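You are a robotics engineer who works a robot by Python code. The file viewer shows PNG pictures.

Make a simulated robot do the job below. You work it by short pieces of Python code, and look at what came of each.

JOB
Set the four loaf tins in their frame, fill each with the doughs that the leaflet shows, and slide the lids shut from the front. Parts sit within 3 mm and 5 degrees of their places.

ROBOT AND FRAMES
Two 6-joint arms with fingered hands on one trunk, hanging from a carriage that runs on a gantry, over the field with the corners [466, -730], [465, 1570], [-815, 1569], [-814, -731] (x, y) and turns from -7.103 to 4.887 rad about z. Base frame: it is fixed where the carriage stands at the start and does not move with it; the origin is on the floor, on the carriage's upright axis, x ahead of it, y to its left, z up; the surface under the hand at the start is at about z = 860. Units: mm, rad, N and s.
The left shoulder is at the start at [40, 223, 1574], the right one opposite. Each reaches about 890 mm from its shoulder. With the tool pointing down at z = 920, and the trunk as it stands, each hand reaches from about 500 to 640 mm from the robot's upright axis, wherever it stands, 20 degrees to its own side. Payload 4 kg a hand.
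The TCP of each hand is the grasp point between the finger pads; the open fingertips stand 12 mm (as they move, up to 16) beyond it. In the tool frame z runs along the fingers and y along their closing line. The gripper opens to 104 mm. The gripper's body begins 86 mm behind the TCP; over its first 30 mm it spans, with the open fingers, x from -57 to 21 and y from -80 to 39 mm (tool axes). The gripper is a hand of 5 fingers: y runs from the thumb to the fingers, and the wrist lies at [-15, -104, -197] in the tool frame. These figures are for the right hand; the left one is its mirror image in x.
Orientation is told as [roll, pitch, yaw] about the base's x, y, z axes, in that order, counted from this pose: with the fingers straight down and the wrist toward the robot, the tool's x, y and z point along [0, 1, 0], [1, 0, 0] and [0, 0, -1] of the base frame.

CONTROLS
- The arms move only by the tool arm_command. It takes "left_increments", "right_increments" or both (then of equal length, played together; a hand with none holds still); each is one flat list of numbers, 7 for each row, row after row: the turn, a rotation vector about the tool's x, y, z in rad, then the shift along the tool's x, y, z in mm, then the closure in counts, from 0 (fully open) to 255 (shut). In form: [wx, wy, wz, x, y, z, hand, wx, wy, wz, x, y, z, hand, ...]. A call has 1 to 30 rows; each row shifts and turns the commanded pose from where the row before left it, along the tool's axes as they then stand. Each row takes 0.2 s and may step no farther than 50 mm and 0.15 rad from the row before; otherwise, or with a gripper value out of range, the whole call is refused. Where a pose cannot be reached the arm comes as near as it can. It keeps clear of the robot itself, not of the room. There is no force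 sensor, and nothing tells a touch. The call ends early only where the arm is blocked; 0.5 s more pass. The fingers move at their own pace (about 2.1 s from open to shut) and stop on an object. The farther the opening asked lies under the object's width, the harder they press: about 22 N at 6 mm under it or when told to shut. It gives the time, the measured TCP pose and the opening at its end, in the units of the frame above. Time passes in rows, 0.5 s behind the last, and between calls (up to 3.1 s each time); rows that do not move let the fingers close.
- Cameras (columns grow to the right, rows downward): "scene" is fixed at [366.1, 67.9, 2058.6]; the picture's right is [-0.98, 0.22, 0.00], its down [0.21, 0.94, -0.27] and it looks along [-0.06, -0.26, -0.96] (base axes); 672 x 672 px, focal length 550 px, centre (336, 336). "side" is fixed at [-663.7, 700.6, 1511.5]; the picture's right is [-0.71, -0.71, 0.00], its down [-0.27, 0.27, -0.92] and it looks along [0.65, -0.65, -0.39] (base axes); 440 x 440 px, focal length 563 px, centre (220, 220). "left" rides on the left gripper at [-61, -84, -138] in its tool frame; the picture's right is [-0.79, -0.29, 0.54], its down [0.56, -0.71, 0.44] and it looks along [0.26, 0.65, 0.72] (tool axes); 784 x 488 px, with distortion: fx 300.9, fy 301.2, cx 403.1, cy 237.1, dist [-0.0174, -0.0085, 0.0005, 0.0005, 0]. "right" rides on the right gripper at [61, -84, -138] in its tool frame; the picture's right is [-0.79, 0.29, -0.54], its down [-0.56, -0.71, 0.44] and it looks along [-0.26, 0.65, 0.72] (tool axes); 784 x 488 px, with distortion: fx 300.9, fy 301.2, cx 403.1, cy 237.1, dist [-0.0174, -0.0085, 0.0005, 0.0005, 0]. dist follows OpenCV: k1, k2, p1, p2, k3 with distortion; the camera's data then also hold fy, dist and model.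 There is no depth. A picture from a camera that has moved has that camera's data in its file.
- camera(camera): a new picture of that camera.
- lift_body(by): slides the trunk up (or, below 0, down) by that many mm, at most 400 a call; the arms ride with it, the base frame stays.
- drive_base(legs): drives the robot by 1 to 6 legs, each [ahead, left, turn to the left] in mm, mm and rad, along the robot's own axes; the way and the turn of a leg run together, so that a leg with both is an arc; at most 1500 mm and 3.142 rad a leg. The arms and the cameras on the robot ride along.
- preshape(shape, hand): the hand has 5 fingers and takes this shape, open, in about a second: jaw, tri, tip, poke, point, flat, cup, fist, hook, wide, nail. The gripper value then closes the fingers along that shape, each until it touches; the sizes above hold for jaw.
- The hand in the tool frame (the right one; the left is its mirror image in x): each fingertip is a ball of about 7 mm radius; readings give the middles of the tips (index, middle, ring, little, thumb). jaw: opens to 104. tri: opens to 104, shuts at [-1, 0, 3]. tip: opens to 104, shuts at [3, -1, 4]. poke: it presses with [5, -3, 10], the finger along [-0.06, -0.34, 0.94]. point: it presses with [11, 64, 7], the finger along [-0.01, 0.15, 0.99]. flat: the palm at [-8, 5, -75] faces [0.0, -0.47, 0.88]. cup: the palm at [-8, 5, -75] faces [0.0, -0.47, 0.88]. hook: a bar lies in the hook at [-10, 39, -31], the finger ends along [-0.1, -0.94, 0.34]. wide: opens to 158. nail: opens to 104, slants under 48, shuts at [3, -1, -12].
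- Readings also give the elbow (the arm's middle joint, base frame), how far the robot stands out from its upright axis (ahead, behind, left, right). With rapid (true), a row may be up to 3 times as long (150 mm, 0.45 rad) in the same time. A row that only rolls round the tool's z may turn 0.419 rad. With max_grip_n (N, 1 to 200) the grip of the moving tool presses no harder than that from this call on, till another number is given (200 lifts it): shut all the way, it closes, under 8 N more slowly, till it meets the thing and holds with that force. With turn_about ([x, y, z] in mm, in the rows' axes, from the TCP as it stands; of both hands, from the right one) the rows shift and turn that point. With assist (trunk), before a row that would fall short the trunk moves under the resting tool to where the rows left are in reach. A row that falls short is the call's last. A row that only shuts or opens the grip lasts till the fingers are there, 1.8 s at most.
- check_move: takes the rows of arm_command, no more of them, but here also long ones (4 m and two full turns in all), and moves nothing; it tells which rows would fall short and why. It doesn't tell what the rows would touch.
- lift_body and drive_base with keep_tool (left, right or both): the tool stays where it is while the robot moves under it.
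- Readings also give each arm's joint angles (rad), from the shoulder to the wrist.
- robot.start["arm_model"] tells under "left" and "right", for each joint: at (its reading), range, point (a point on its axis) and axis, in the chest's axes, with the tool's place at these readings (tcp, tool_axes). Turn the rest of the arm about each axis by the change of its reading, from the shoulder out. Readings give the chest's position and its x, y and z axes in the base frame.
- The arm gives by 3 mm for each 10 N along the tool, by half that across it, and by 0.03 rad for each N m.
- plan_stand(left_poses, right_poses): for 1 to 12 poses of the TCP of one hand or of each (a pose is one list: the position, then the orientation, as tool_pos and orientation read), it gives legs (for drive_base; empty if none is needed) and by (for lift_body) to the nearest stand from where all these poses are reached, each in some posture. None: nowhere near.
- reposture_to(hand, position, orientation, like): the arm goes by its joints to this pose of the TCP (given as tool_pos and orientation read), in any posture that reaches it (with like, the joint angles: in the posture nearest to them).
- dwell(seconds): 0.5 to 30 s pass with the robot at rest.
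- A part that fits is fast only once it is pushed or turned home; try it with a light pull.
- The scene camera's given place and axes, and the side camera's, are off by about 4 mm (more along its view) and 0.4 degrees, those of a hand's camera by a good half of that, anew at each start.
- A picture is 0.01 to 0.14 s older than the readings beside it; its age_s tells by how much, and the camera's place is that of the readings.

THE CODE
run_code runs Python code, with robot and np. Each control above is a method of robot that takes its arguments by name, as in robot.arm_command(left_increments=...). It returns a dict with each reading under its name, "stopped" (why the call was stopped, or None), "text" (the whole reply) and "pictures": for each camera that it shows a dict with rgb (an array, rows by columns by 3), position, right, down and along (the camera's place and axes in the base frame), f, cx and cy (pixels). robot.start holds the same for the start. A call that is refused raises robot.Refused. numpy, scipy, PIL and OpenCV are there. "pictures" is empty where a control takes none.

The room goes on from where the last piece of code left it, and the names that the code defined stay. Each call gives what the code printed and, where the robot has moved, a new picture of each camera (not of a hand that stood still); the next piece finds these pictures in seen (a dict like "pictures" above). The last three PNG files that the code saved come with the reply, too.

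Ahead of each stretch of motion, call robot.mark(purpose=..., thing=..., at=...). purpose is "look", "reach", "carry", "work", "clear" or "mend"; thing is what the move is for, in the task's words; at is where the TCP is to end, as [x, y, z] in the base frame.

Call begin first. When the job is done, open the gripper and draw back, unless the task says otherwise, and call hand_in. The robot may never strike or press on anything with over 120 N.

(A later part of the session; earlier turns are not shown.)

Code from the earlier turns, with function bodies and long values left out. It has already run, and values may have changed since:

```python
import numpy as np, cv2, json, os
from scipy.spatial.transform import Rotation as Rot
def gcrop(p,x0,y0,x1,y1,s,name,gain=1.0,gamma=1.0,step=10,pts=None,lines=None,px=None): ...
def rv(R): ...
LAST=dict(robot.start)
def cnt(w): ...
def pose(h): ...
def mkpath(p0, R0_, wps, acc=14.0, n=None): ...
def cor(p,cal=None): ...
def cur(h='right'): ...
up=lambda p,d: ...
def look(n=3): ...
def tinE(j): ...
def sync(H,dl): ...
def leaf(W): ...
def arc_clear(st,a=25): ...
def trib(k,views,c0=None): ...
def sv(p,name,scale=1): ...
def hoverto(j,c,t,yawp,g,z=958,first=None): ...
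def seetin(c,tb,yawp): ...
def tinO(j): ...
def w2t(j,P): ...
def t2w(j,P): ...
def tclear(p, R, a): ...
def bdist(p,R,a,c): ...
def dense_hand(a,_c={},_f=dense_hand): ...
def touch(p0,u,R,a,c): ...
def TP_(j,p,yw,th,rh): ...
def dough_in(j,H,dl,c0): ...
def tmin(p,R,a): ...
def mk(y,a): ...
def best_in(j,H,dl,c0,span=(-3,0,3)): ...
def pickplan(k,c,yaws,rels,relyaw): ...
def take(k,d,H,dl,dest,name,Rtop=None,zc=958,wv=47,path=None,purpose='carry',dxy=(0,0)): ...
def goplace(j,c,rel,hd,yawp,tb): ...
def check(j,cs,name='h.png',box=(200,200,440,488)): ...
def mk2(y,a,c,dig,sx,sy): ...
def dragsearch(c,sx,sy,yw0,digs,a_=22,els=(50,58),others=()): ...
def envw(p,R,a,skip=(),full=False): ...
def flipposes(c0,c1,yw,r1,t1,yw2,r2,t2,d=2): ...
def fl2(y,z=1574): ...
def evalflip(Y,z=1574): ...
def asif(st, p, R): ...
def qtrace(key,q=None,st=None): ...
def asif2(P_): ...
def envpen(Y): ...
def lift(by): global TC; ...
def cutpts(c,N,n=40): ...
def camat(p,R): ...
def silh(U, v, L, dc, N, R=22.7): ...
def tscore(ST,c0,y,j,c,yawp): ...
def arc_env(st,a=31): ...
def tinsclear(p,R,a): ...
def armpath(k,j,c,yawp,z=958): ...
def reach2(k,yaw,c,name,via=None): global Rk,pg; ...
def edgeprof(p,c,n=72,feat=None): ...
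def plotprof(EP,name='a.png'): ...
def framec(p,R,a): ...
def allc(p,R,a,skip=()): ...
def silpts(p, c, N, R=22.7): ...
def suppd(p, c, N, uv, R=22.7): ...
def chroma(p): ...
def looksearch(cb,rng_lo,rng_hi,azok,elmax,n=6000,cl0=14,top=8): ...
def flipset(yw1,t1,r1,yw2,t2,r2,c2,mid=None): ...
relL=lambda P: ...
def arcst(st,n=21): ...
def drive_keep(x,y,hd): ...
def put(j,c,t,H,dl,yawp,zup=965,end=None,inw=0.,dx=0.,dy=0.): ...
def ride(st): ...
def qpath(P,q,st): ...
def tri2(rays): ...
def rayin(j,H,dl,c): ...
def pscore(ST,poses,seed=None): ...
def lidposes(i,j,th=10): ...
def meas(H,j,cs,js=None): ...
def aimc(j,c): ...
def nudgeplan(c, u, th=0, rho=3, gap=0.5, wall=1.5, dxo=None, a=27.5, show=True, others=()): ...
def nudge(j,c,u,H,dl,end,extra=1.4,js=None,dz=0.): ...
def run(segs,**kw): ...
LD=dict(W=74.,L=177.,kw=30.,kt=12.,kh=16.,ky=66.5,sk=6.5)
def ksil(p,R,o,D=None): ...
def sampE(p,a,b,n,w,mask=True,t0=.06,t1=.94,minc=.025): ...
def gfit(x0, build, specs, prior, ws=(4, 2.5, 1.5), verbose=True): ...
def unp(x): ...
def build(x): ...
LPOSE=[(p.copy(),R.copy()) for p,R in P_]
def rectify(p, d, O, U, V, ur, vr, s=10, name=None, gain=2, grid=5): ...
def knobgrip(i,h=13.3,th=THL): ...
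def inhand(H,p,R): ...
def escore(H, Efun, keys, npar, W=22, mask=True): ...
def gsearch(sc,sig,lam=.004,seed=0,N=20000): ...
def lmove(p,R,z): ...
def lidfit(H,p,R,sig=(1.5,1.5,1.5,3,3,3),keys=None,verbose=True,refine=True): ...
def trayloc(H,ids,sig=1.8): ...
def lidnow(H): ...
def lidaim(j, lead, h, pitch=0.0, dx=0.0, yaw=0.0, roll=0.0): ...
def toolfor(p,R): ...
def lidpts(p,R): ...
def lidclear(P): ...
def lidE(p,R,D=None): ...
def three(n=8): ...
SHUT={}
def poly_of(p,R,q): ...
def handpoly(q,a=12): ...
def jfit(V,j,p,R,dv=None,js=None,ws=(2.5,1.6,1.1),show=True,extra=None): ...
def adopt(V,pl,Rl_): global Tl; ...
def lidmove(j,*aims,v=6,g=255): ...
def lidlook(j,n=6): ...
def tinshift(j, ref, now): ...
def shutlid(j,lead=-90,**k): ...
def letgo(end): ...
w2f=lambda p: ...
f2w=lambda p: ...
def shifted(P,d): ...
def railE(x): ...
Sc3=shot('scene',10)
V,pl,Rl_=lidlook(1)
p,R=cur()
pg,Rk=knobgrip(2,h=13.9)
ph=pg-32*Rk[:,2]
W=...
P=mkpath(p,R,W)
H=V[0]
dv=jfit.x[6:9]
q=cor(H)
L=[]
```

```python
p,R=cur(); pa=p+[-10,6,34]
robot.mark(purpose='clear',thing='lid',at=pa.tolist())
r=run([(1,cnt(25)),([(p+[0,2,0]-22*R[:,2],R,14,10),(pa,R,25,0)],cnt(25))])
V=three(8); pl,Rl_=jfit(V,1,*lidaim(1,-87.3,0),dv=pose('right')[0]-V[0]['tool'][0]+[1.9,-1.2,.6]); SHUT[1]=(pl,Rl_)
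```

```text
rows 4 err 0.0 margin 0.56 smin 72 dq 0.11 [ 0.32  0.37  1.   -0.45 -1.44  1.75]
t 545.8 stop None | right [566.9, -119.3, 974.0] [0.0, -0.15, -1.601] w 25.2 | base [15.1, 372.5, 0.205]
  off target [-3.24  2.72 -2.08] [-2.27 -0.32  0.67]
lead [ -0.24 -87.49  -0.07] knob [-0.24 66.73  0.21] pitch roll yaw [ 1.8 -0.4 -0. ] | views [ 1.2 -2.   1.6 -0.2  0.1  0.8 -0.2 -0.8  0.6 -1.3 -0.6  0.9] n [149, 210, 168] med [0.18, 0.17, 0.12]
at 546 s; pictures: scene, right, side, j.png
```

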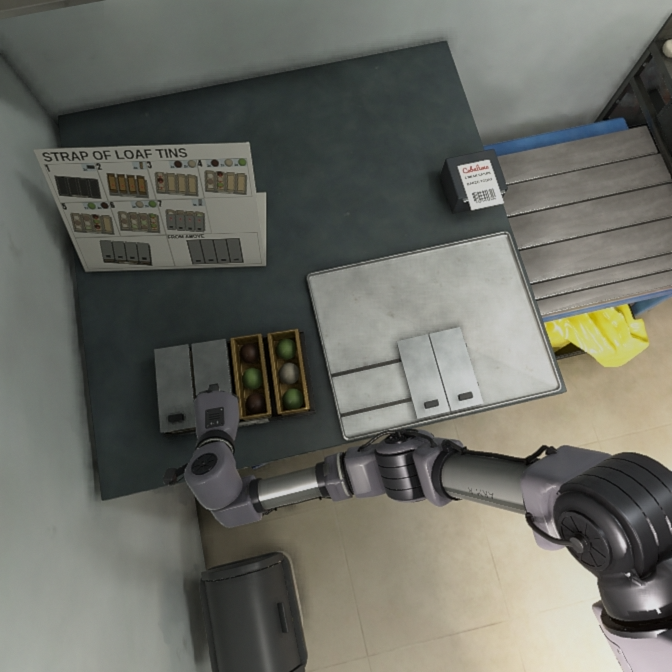

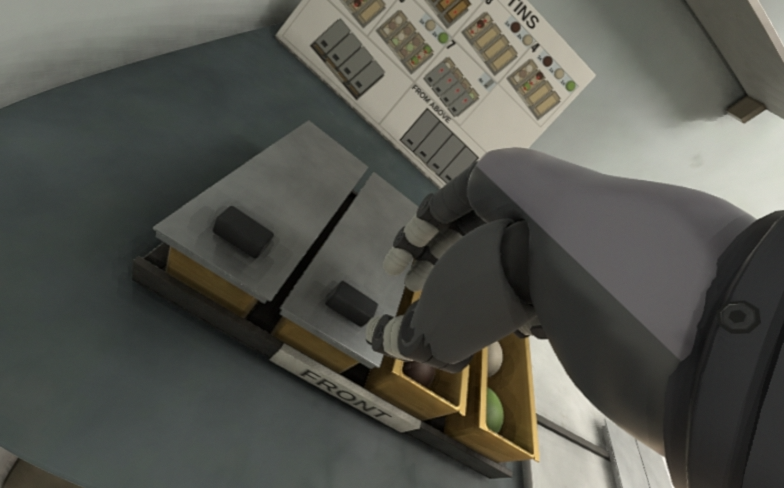

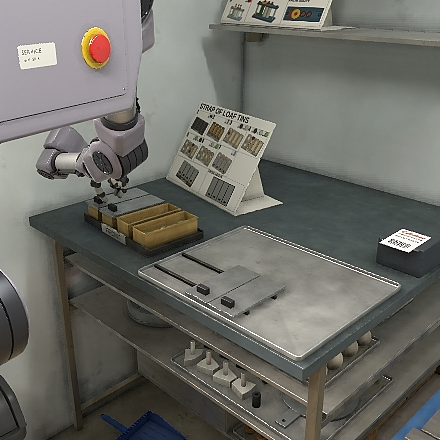

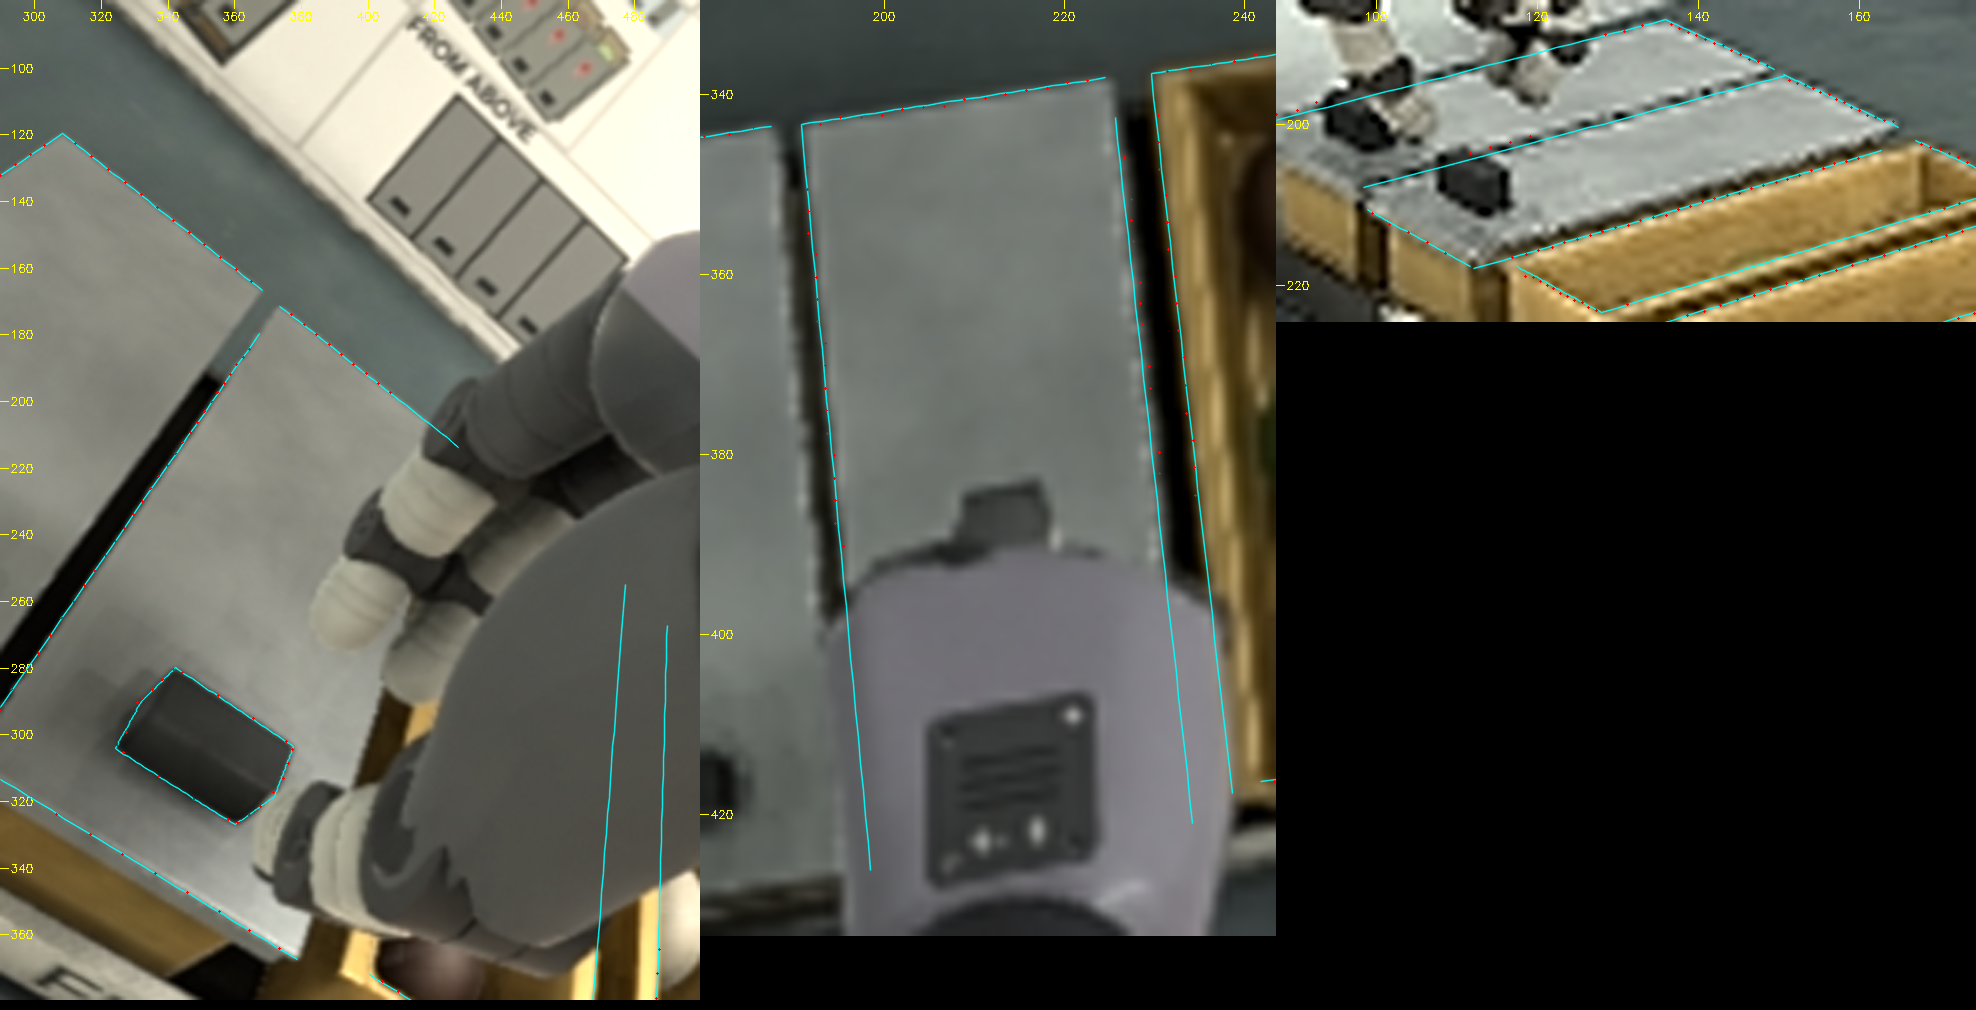

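```python
sync(V[0],jfit.x[6:9]); p,R=cur(); pg,Rk=knobgrip(2,h=13.9); ph=pg-32*Rk[:,2]
W=[(np.array([330,-70,975.]),Rk,48,40),(up(ph,16)+[12,0,0],Rk,45,12),(ph,Rk,20,0)]
robot.mark(purpose='reach',thing='lid',at=pg.tolist())
r=run([(W,cnt(25))])
H=look(6); d=trayloc(H,[2,3]); gcrop(cor(H),150,100,600,488,2.3,'a.png',lines=trayloc.lines,step=20); print(H['tool'][0]+d,ph)
```

```text
rows 13 err 0.0 margin 0.21 smin 102 dq 0.17 [-0.95  0.11  1.89 -0.72 -1.29  2.18]
t 548.8 stop None | right [130.9, -42.7, 924.8] [0.001, -0.142, -1.572] w 25.2 | base [15.1, 372.5, 0.205]
  off target [-1.42  0.4  -0.19] [-2.37 -0.99 -5.81]
lid delta [ 1.23 -0.59  0.73] 0.68 reading-picture [ 0.27 -1.62  2.28]
[131.87 -41.67 923.26] [132.32 -43.1  924.99]
at 549 s; pictures: scene, right, side, a.png
```

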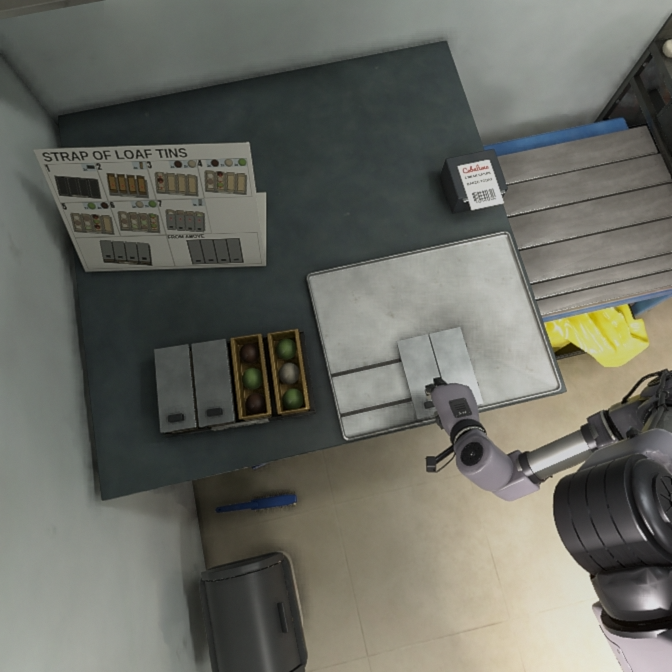

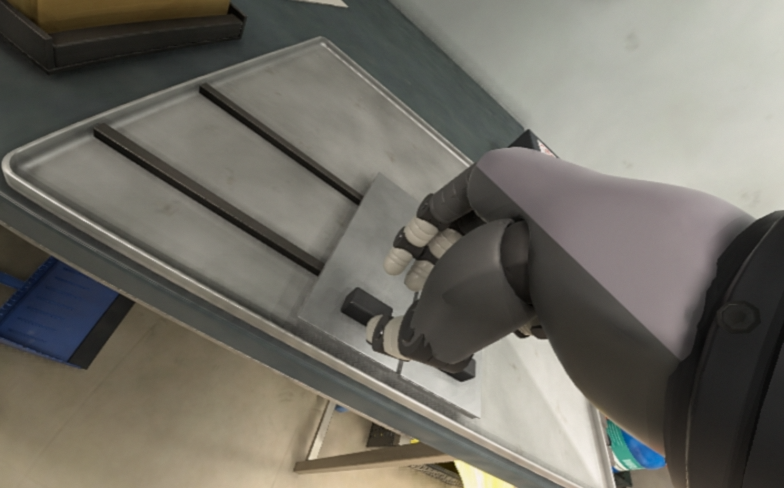

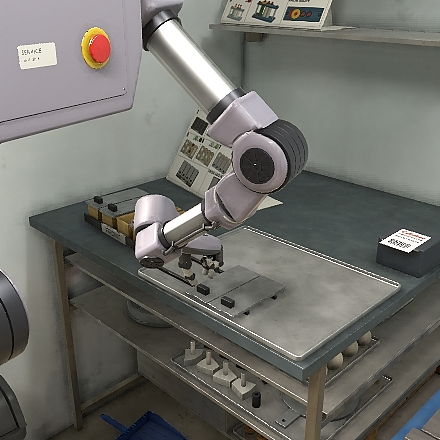

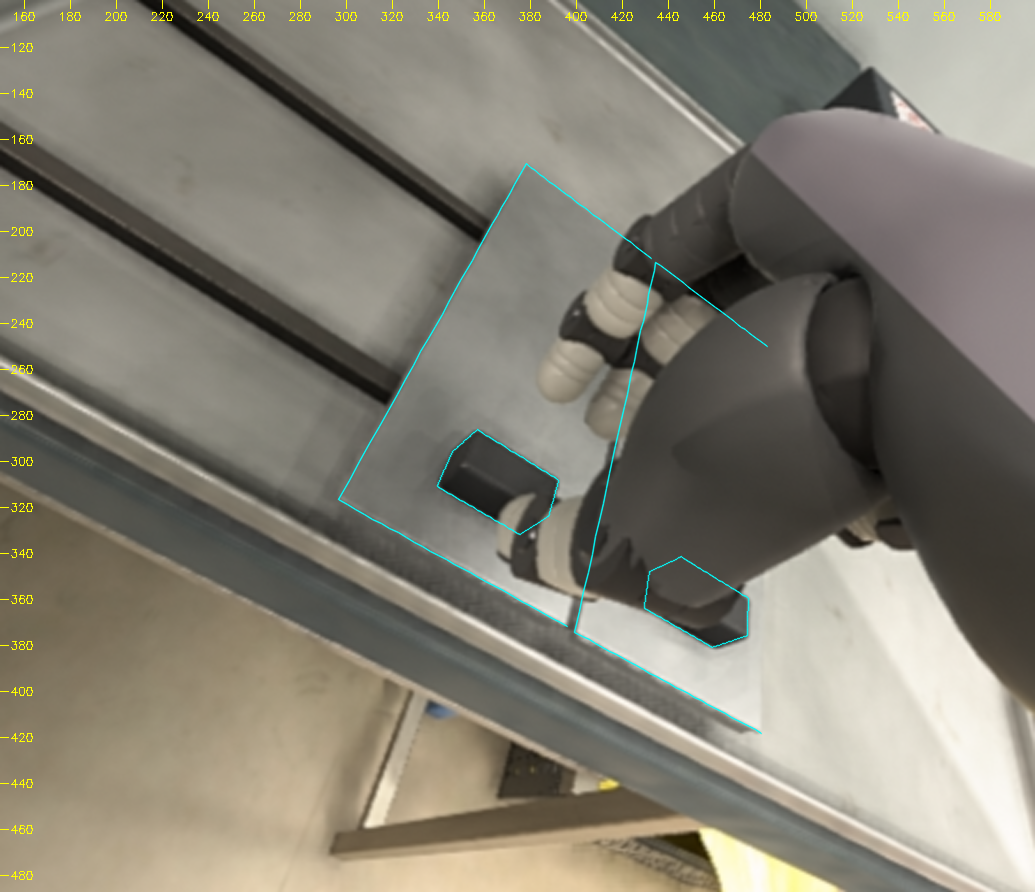

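```python
sync(H,d+[0,-.3,.6])
r=run([([(pg-12*Rk[:,2],Rk,14,5),(pg,Rk,6,0)],cnt(25))])
H=look(6); d=trayloc(H,[2,3]); print('tool',H['tool'][0]+d,'aim',pg); print((H['tips']+d)[[0,1,4]])
e=H['tool'][0]+d-pg
if abs(e[0])<2 and abs(e[1])<1.5 and abs(e[2])<1.2:
    sync(H,d); r=run([(1,255)]); d0=d.copy()
    H=look(6); p,R=lidfit(H,LPOSE[2][0]-d,LPOSE[2][1],sig=(1.2,1.2,1.2,25,15,15))
    Tl=(H['tool'][1].T@(p-H['tool'][0]),H['tool'][1].T@R); print('foot',Tl[0]+Tl[1]@[0,LD['ky'],0],'lid rot',1000*rv(R),p+d-LPOSE[2][0])
    E=lidE(p,R); gcrop(cor(H),290,130,480,400,4,'a.png',lines=[E[k] for k,n in lidfit.ks],step=20); print(LAST['right_fingertips'])
else: gcrop(cor(H),290,200,480,400,5,'a.png',lines=trayloc.lines,step=20)
```

```text
rows 4 err 0.0 margin 0.22 smin 122 dq 0.04 [-0.89  0.11  1.76 -0.73 -1.23  2.23]
t 550.0 stop None | right [131.2, -49.0, 894.8] [0.001, -0.14, -1.564] w 25.1 | base [15.0, 372.5, 0.205]
  off target [-1.14 -1.45  1.5 ] [-0.37 -0.99  2.19]
lid delta [ 1.31  0.36 -0.44] 0.58 reading-picture [ 0.08 -0.3   1.53]
tool [132.43 -48.34 892.82] aim [132.34 -47.55 893.3 ]
[[139.8  -68.53 892.45]
 [122.19 -68.01 890.79]
 [131.95 -28.19 887.53]]
rows 1 err 0.0 margin 0.26 smin 122 dq 0.01 [-0.89  0.12  1.76 -0.73 -1.22  2.23]
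t 551.5 stop None | right [131.1, -48.9, 894.5] [-0.001, -0.139, -1.564] w 5.9 | base [15.0, 372.5, 0.205]
  off target [-1.33 -0.56  1.68] [ 1.46 -0.32  0.15]
search [-0.3  0.1  0.  -7.2 -1.1  0.1] 0.57
search [-0.   0.1  0.1  0.3 -0.7 -0.6] 0.56
n [39] med [0.13]
refine [-0.2  -0.21 -0.45 -1.73 -1.18 -1.94] sd [ 0.28  0.57  0.79  3.81 11.18  3.48]
foot [-1.41 -1.89 13.19] lid rot [-8.68 -3.03  2.29] [-0.69 -0.14  0.26]
[[6.4, 11.2, 4.3], [-10.4, 11.1, 3.7], [-26.0, -7.1, -59.8], [-41.8, -10.2, -65.5], [-0.5, -12.4, 2.4]]
at 551 s; pictures: scene, right, side, a.png
```

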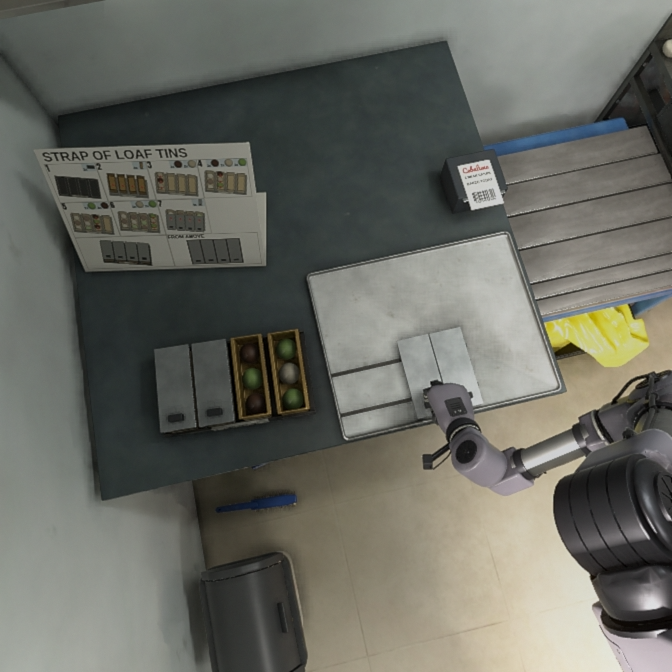

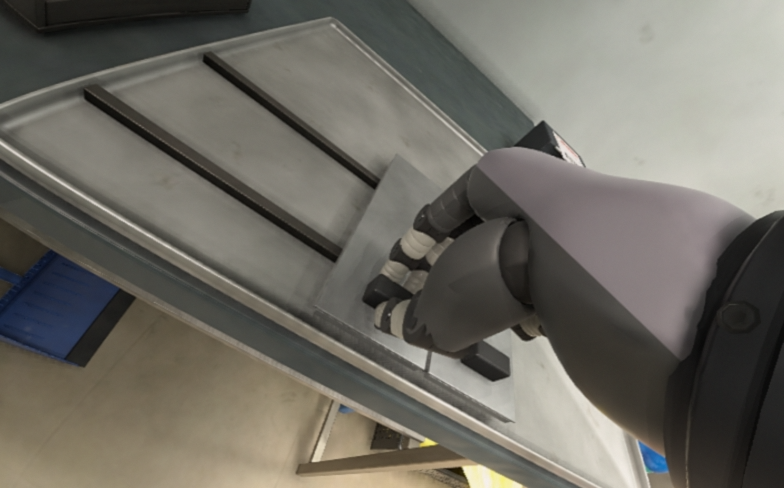

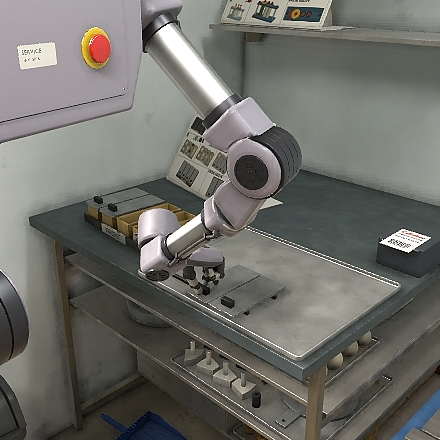

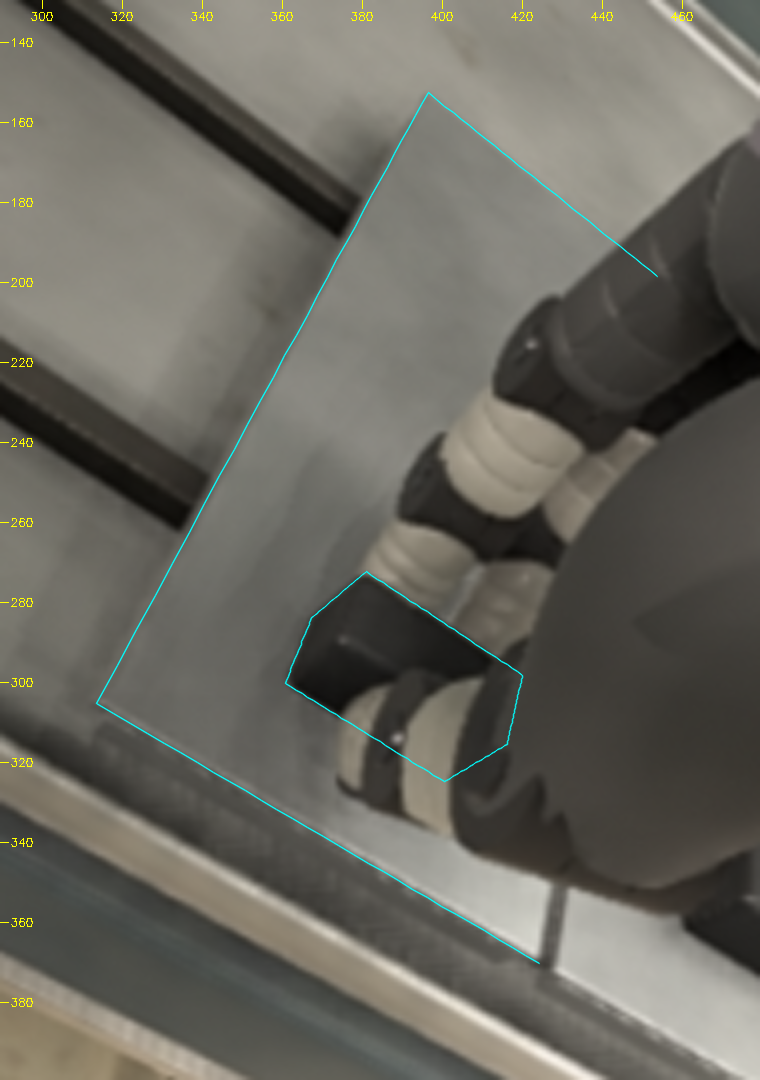

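```python
p,R=cur(); pe,Re=toolfor(*lidaim(2,96.5,7,-2)); print(pe)
W=[(p+[1,0,14],R,10,6),(np.array([p[0]+45,p[1]+55,955]),R,30,30),(np.array([360,68,964.]),R@Rot.from_rotvec(.7*rv(R.T@Re)).as_matrix(),45,50),(up(pe,8)+[-35,4,0],Re,45,20),(pe,Re,20,0)]
P=mkpath(p,R,W); print([float(lidclear([q])) for q in P])
robot.mark(purpose='carry',thing='lid',at=pe.tolist())
r=run([(W,255)])
V,pl,Rl_=lidlook(2)
```

```text
[513.05  59.8  947.5 ]
[207.0, 200.9, 187.9, 173.1, 145.7, 108.0, 70.4, 33.9, 13.3, 11.9, 9.7, 7.5, 5.4, 5.0]
rows 14 err 0.0 margin 0.25 smin 123 dq 0.14 [ 0.2   0.01  1.2  -0.74 -1.63  1.87]
t 554.7 stop None | right [513.9, 58.4, 949.1] [-0.001, -0.132, -1.632] w 5.7 | base [15.0, 372.5, 0.205]
  off target [ 0.85 -1.4   1.6 ] [ 1.91 -5.23  2.72]
lead [-6.28 95.75  6.64] knob [  2.35 249.72   7.12] pitch roll yaw [  2.9  -6.  -56. ] | views [ 1.6 -1.6  1.8 -0.2  0.1  0.7 -0.1 -0.5  0.7 -0.8  1.  -0.9] n [150, 263, 183] med [0.22, 0.17, 0.11]
at 555 s; pictures: scene, right, side, j.png
```

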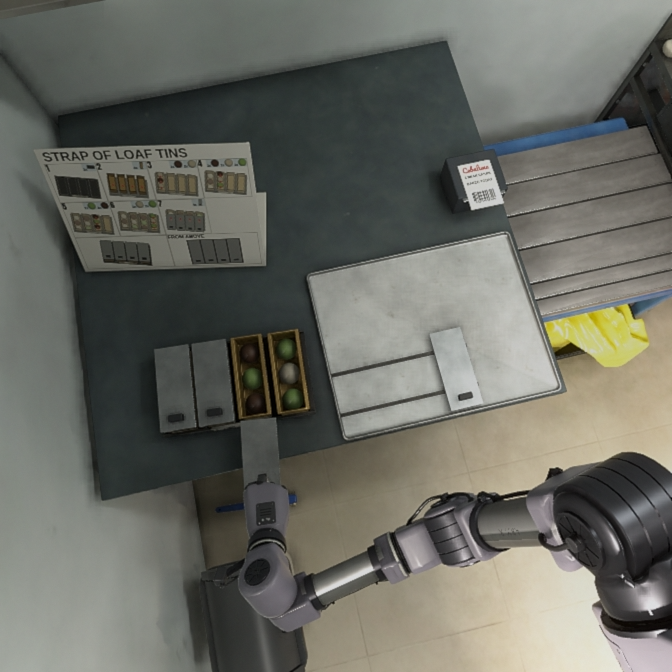

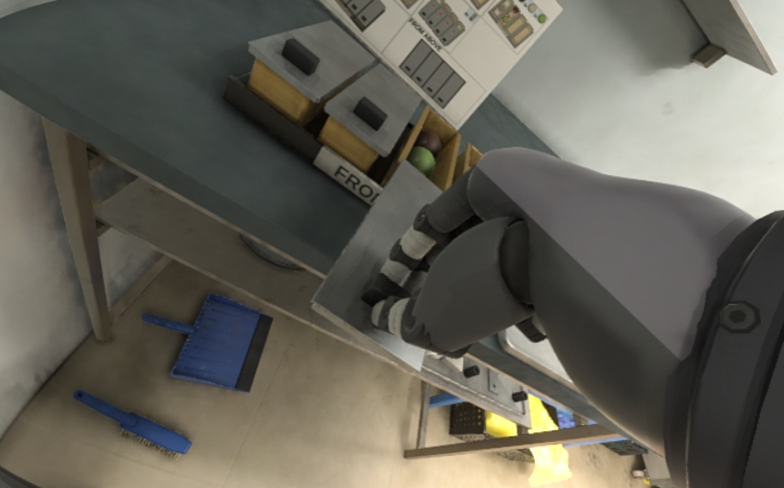

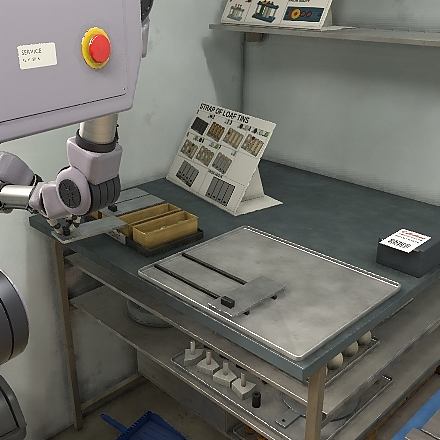

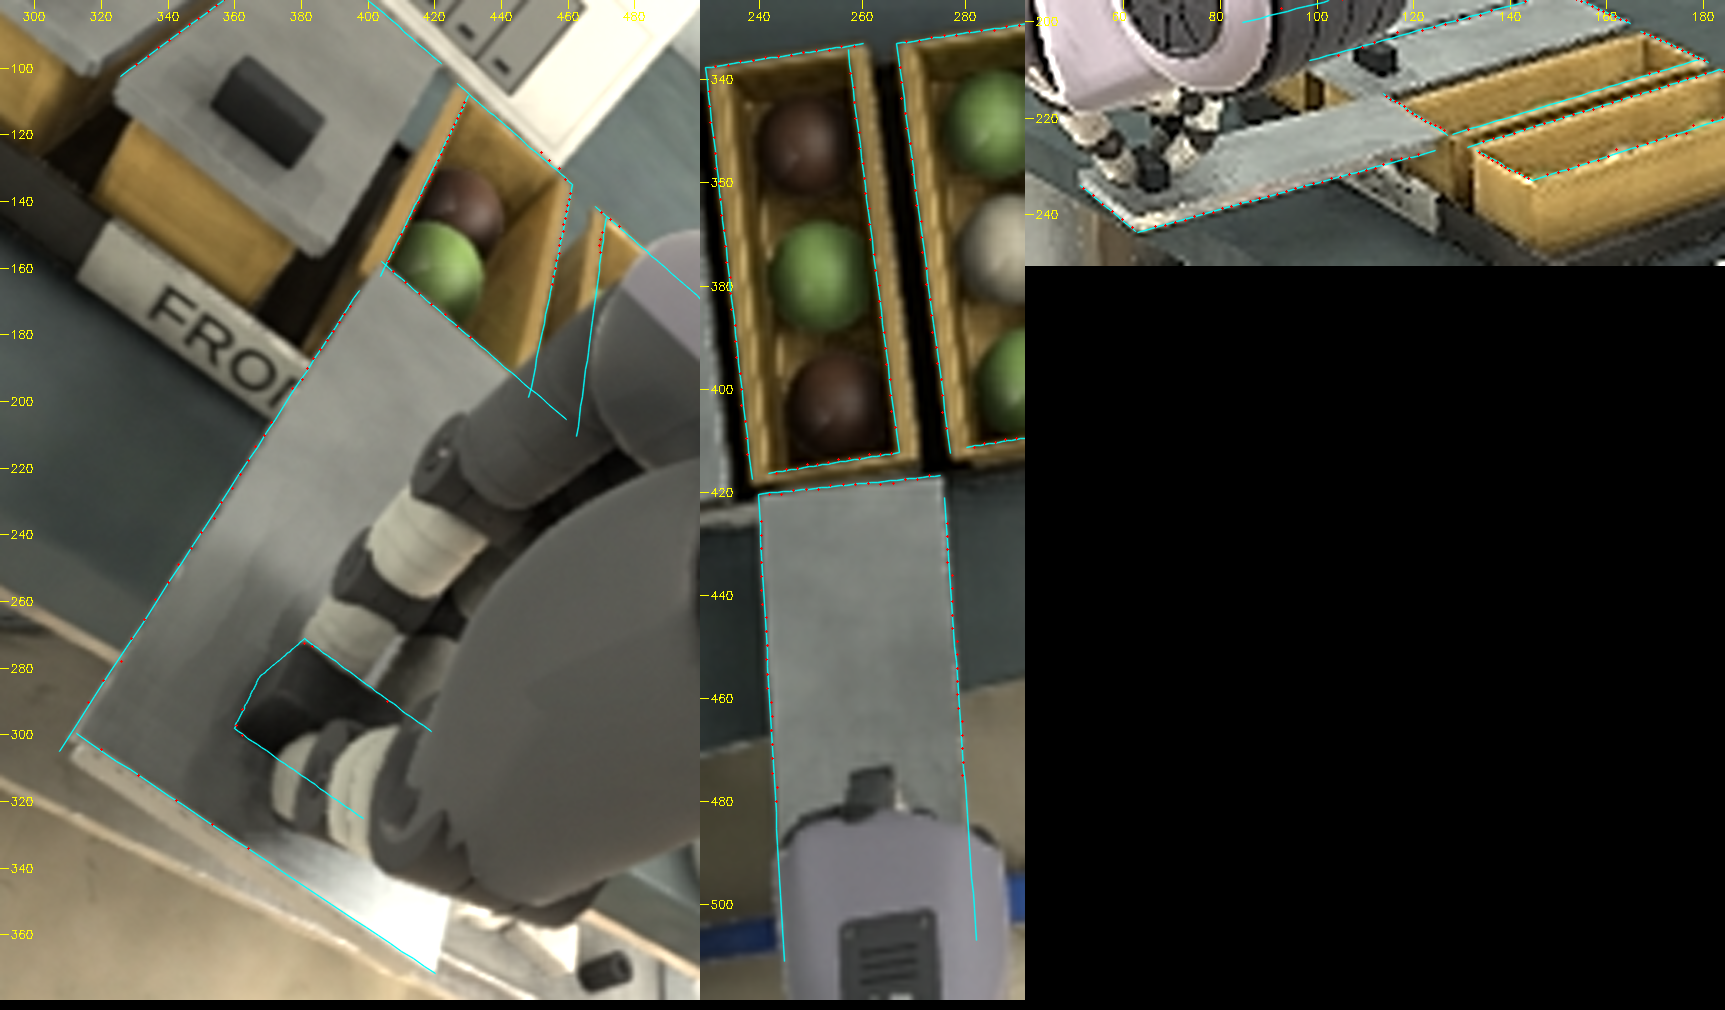

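```python
adopt(V,pl,Rl_); robot.mark(purpose='work',thing='lid',at=toolfor(*lidaim(2,-86.7,0))[0].tolist())
r=lidmove(2,(91,4.5,5,0),(81.5,2.0,5,0),v=7)
V,pl,Rl_=lidlook(2)
```

```text
foot in tool [-0.74 -1.4  14.37]
rows 5 err 0.0 margin 0.39 smin 125 dq 0.01 [ 0.16  0.04  1.24 -0.72 -1.59  1.82]
t 556.2 stop None | right [508.7, 45.3, 944.8] [-0.006, -0.131, -1.58] w 5.0 | base [15.1, 372.5, 0.205]
  off target [-2.67 -0.19  0.11] [-2.16 -1.34 -4.89]
lead [ 2.4  80.78  1.55] knob [ -0.65 234.97   3.07] pitch roll yaw [ 9.9 -0.8 19.7] | views [ 2.  -0.7 -0.2 -0.2 -0.1  0.5 -0.2 -0.5  0.7 -0.7  1.3  0.2] n [137, 251, 181] med [0.22, 0.17, 0.12]
at 556 s; pictures: scene, right, side, j.png
```

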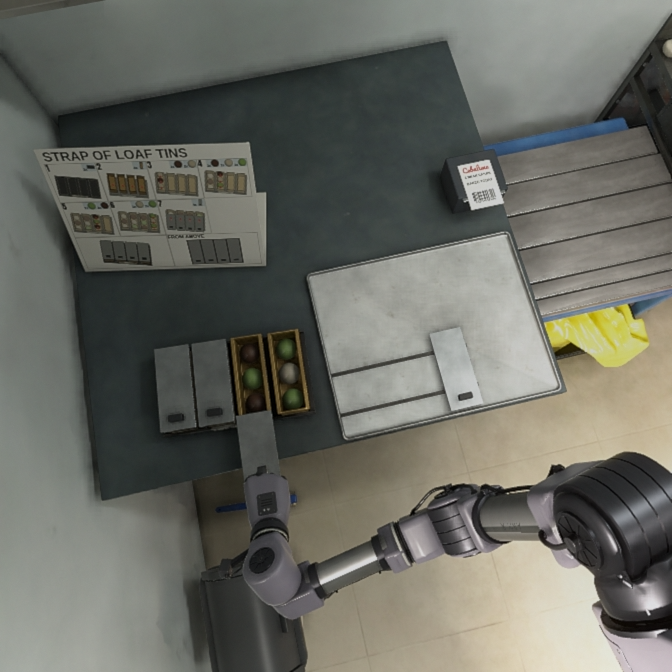

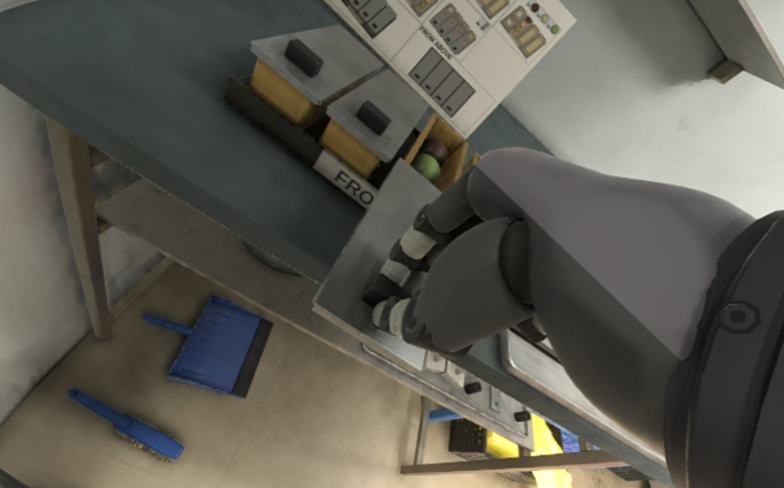

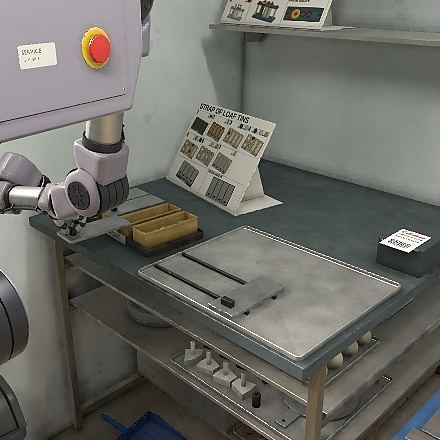

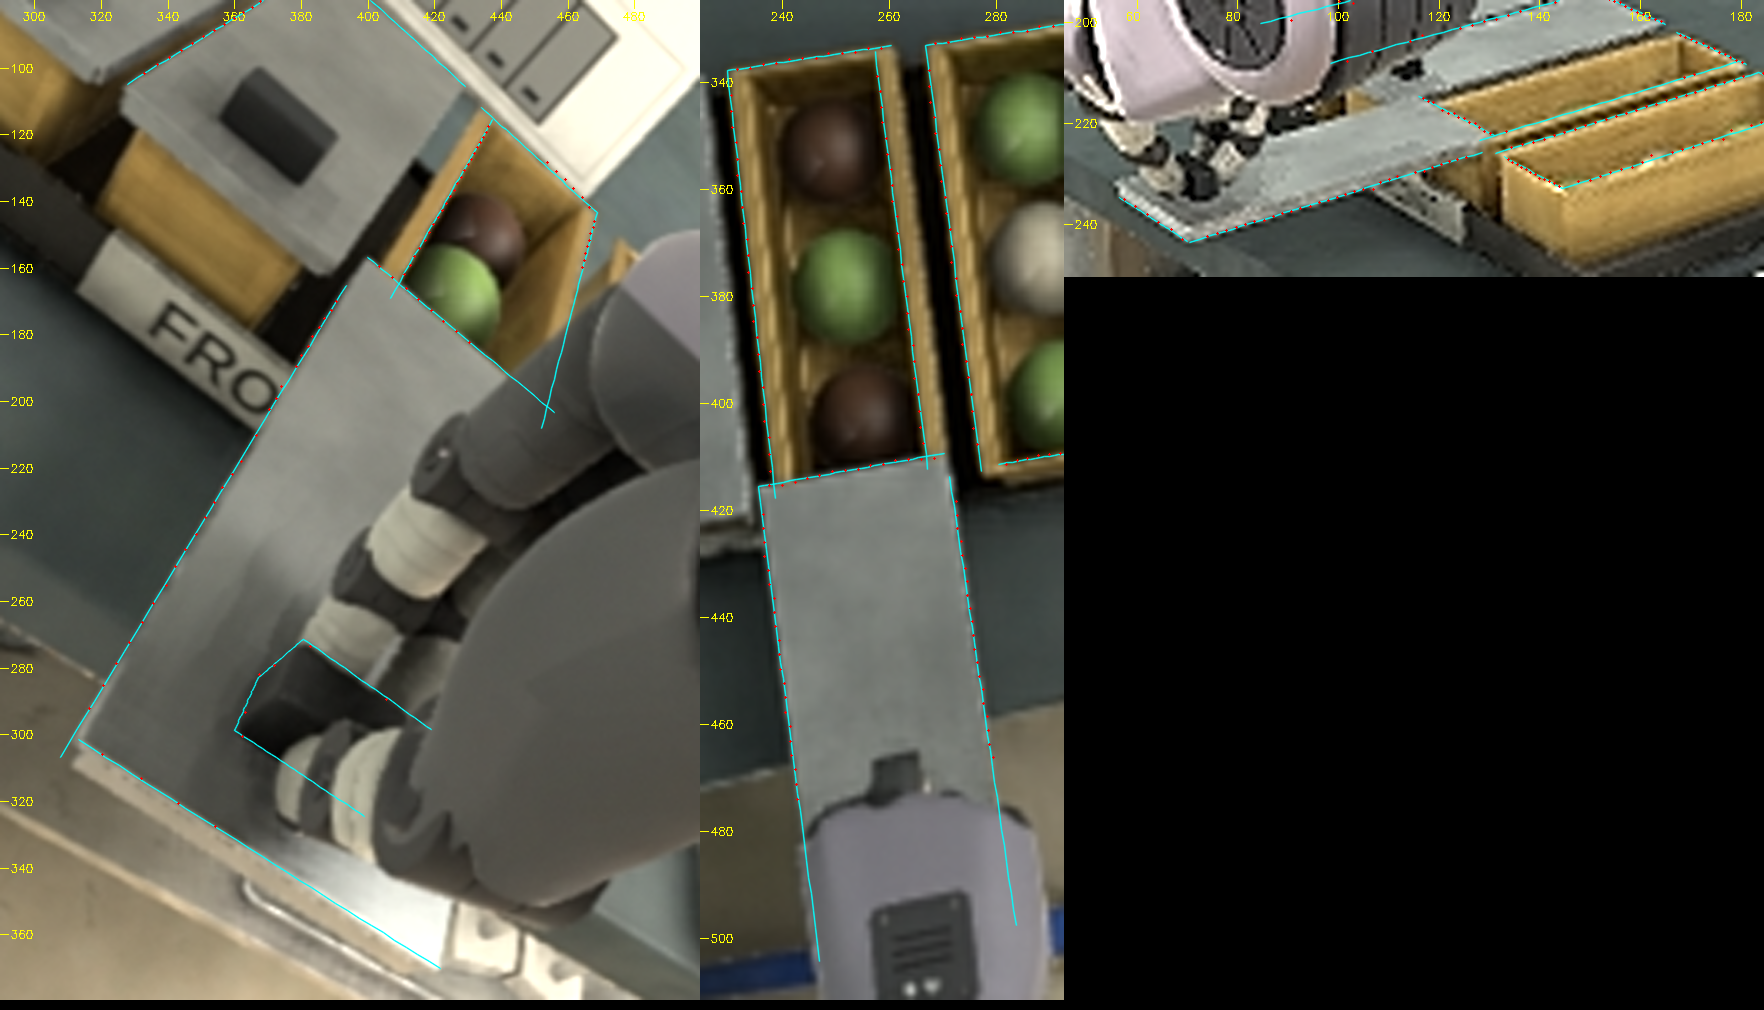

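```python
adopt(V,pl,Rl_)
r=lidmove(2,(81.3,.8,6,0),(81.3,-.6,6,0),v=3)
V,pl,Rl_=lidlook(2)
```

```text
foot in tool [-0.9  -1.2  14.62]
rows 3 err 0.0 margin 0.41 smin 124 dq 0.02 [ 0.18  0.04  1.21 -0.72 -1.6   1.85]
t 557.0 stop None | right [509.2, 45.6, 943.7] [-0.008, -0.135, -1.6] w 5.0 | base [15.1, 372.5, 0.205]
  off target [-2.35  0.03  1.25] [-0.18 -0.23 -0.26]
lead [ 0.58 81.42 -0.14] knob [ -0.28 235.63   0.49] pitch roll yaw [ 4.1 -2.1  5.5] | views [ 2.  -0.5  1.5 -0.2 -0.1  0.6 -0.1 -0.5  0.7 -1.1  0.4 -0.3] n [142, 251, 181] med [0.21, 0.16, 0.11]
at 557 s; pictures: scene, side, j.png
```

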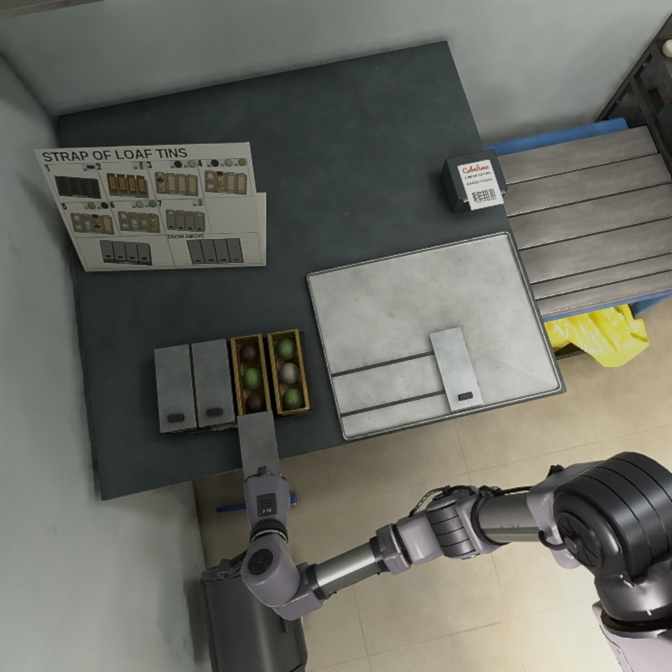

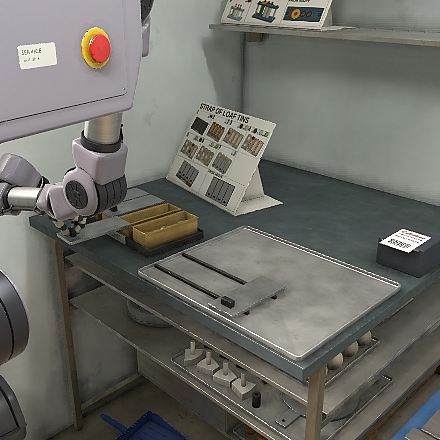

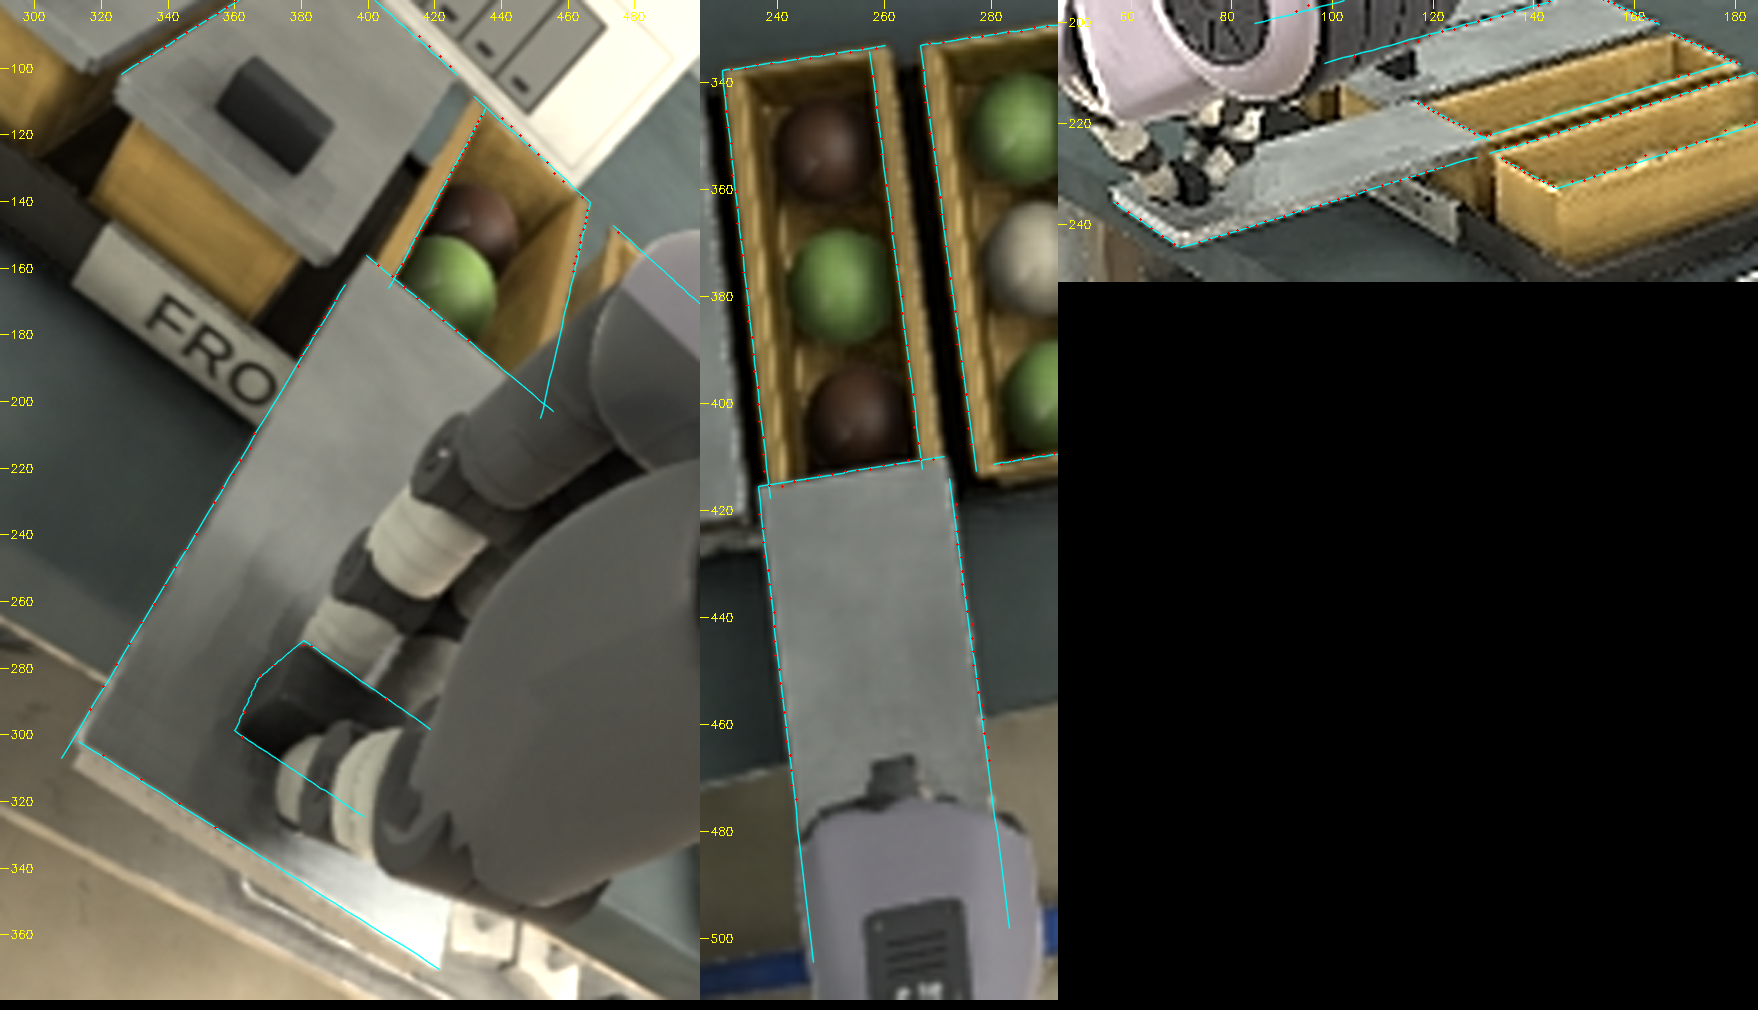

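```python
adopt(V,pl,Rl_); Sc4=V[1]
r=lidmove(2,(66,-.3,4,.4,3,-1),v=4)
V,pl,Rl_=lidlook(2); print(tinshift(2,Sc4,V[1]),tinshift(3,Sc4,V[1]))
```

```text
foot in tool [-1.13 -1.18 14.91]
rows 4 err 0.0 margin 0.41 smin 125 dq 0.01 [ 0.17  0.07  1.22 -0.69 -1.59  1.84]
t 558.2 stop None | right [506.7, 31.9, 942.0] [-0.008, -0.135, -1.6] w 5.0 | base [15.0, 372.5, 0.205]
  off target [-3.99  1.53 -0.73] [-0.04 -1.97  1.71]
lead [-0.25 66.43 -0.1 ] knob [ -1.15 220.65   0.04] pitch roll yaw [ 0.9 -3.3  5.8] | views [ 2.4 -0.2  0.4 -0.2 -0.1  0.6 -0.1 -0.5  0.7 -0.8 -0.2  0.7] n [131, 247, 174] med [0.21, 0.16, 0.12]
[0.   0.11] [0. 0.]
at 558 s; pictures: scene, right, side, j.png
```

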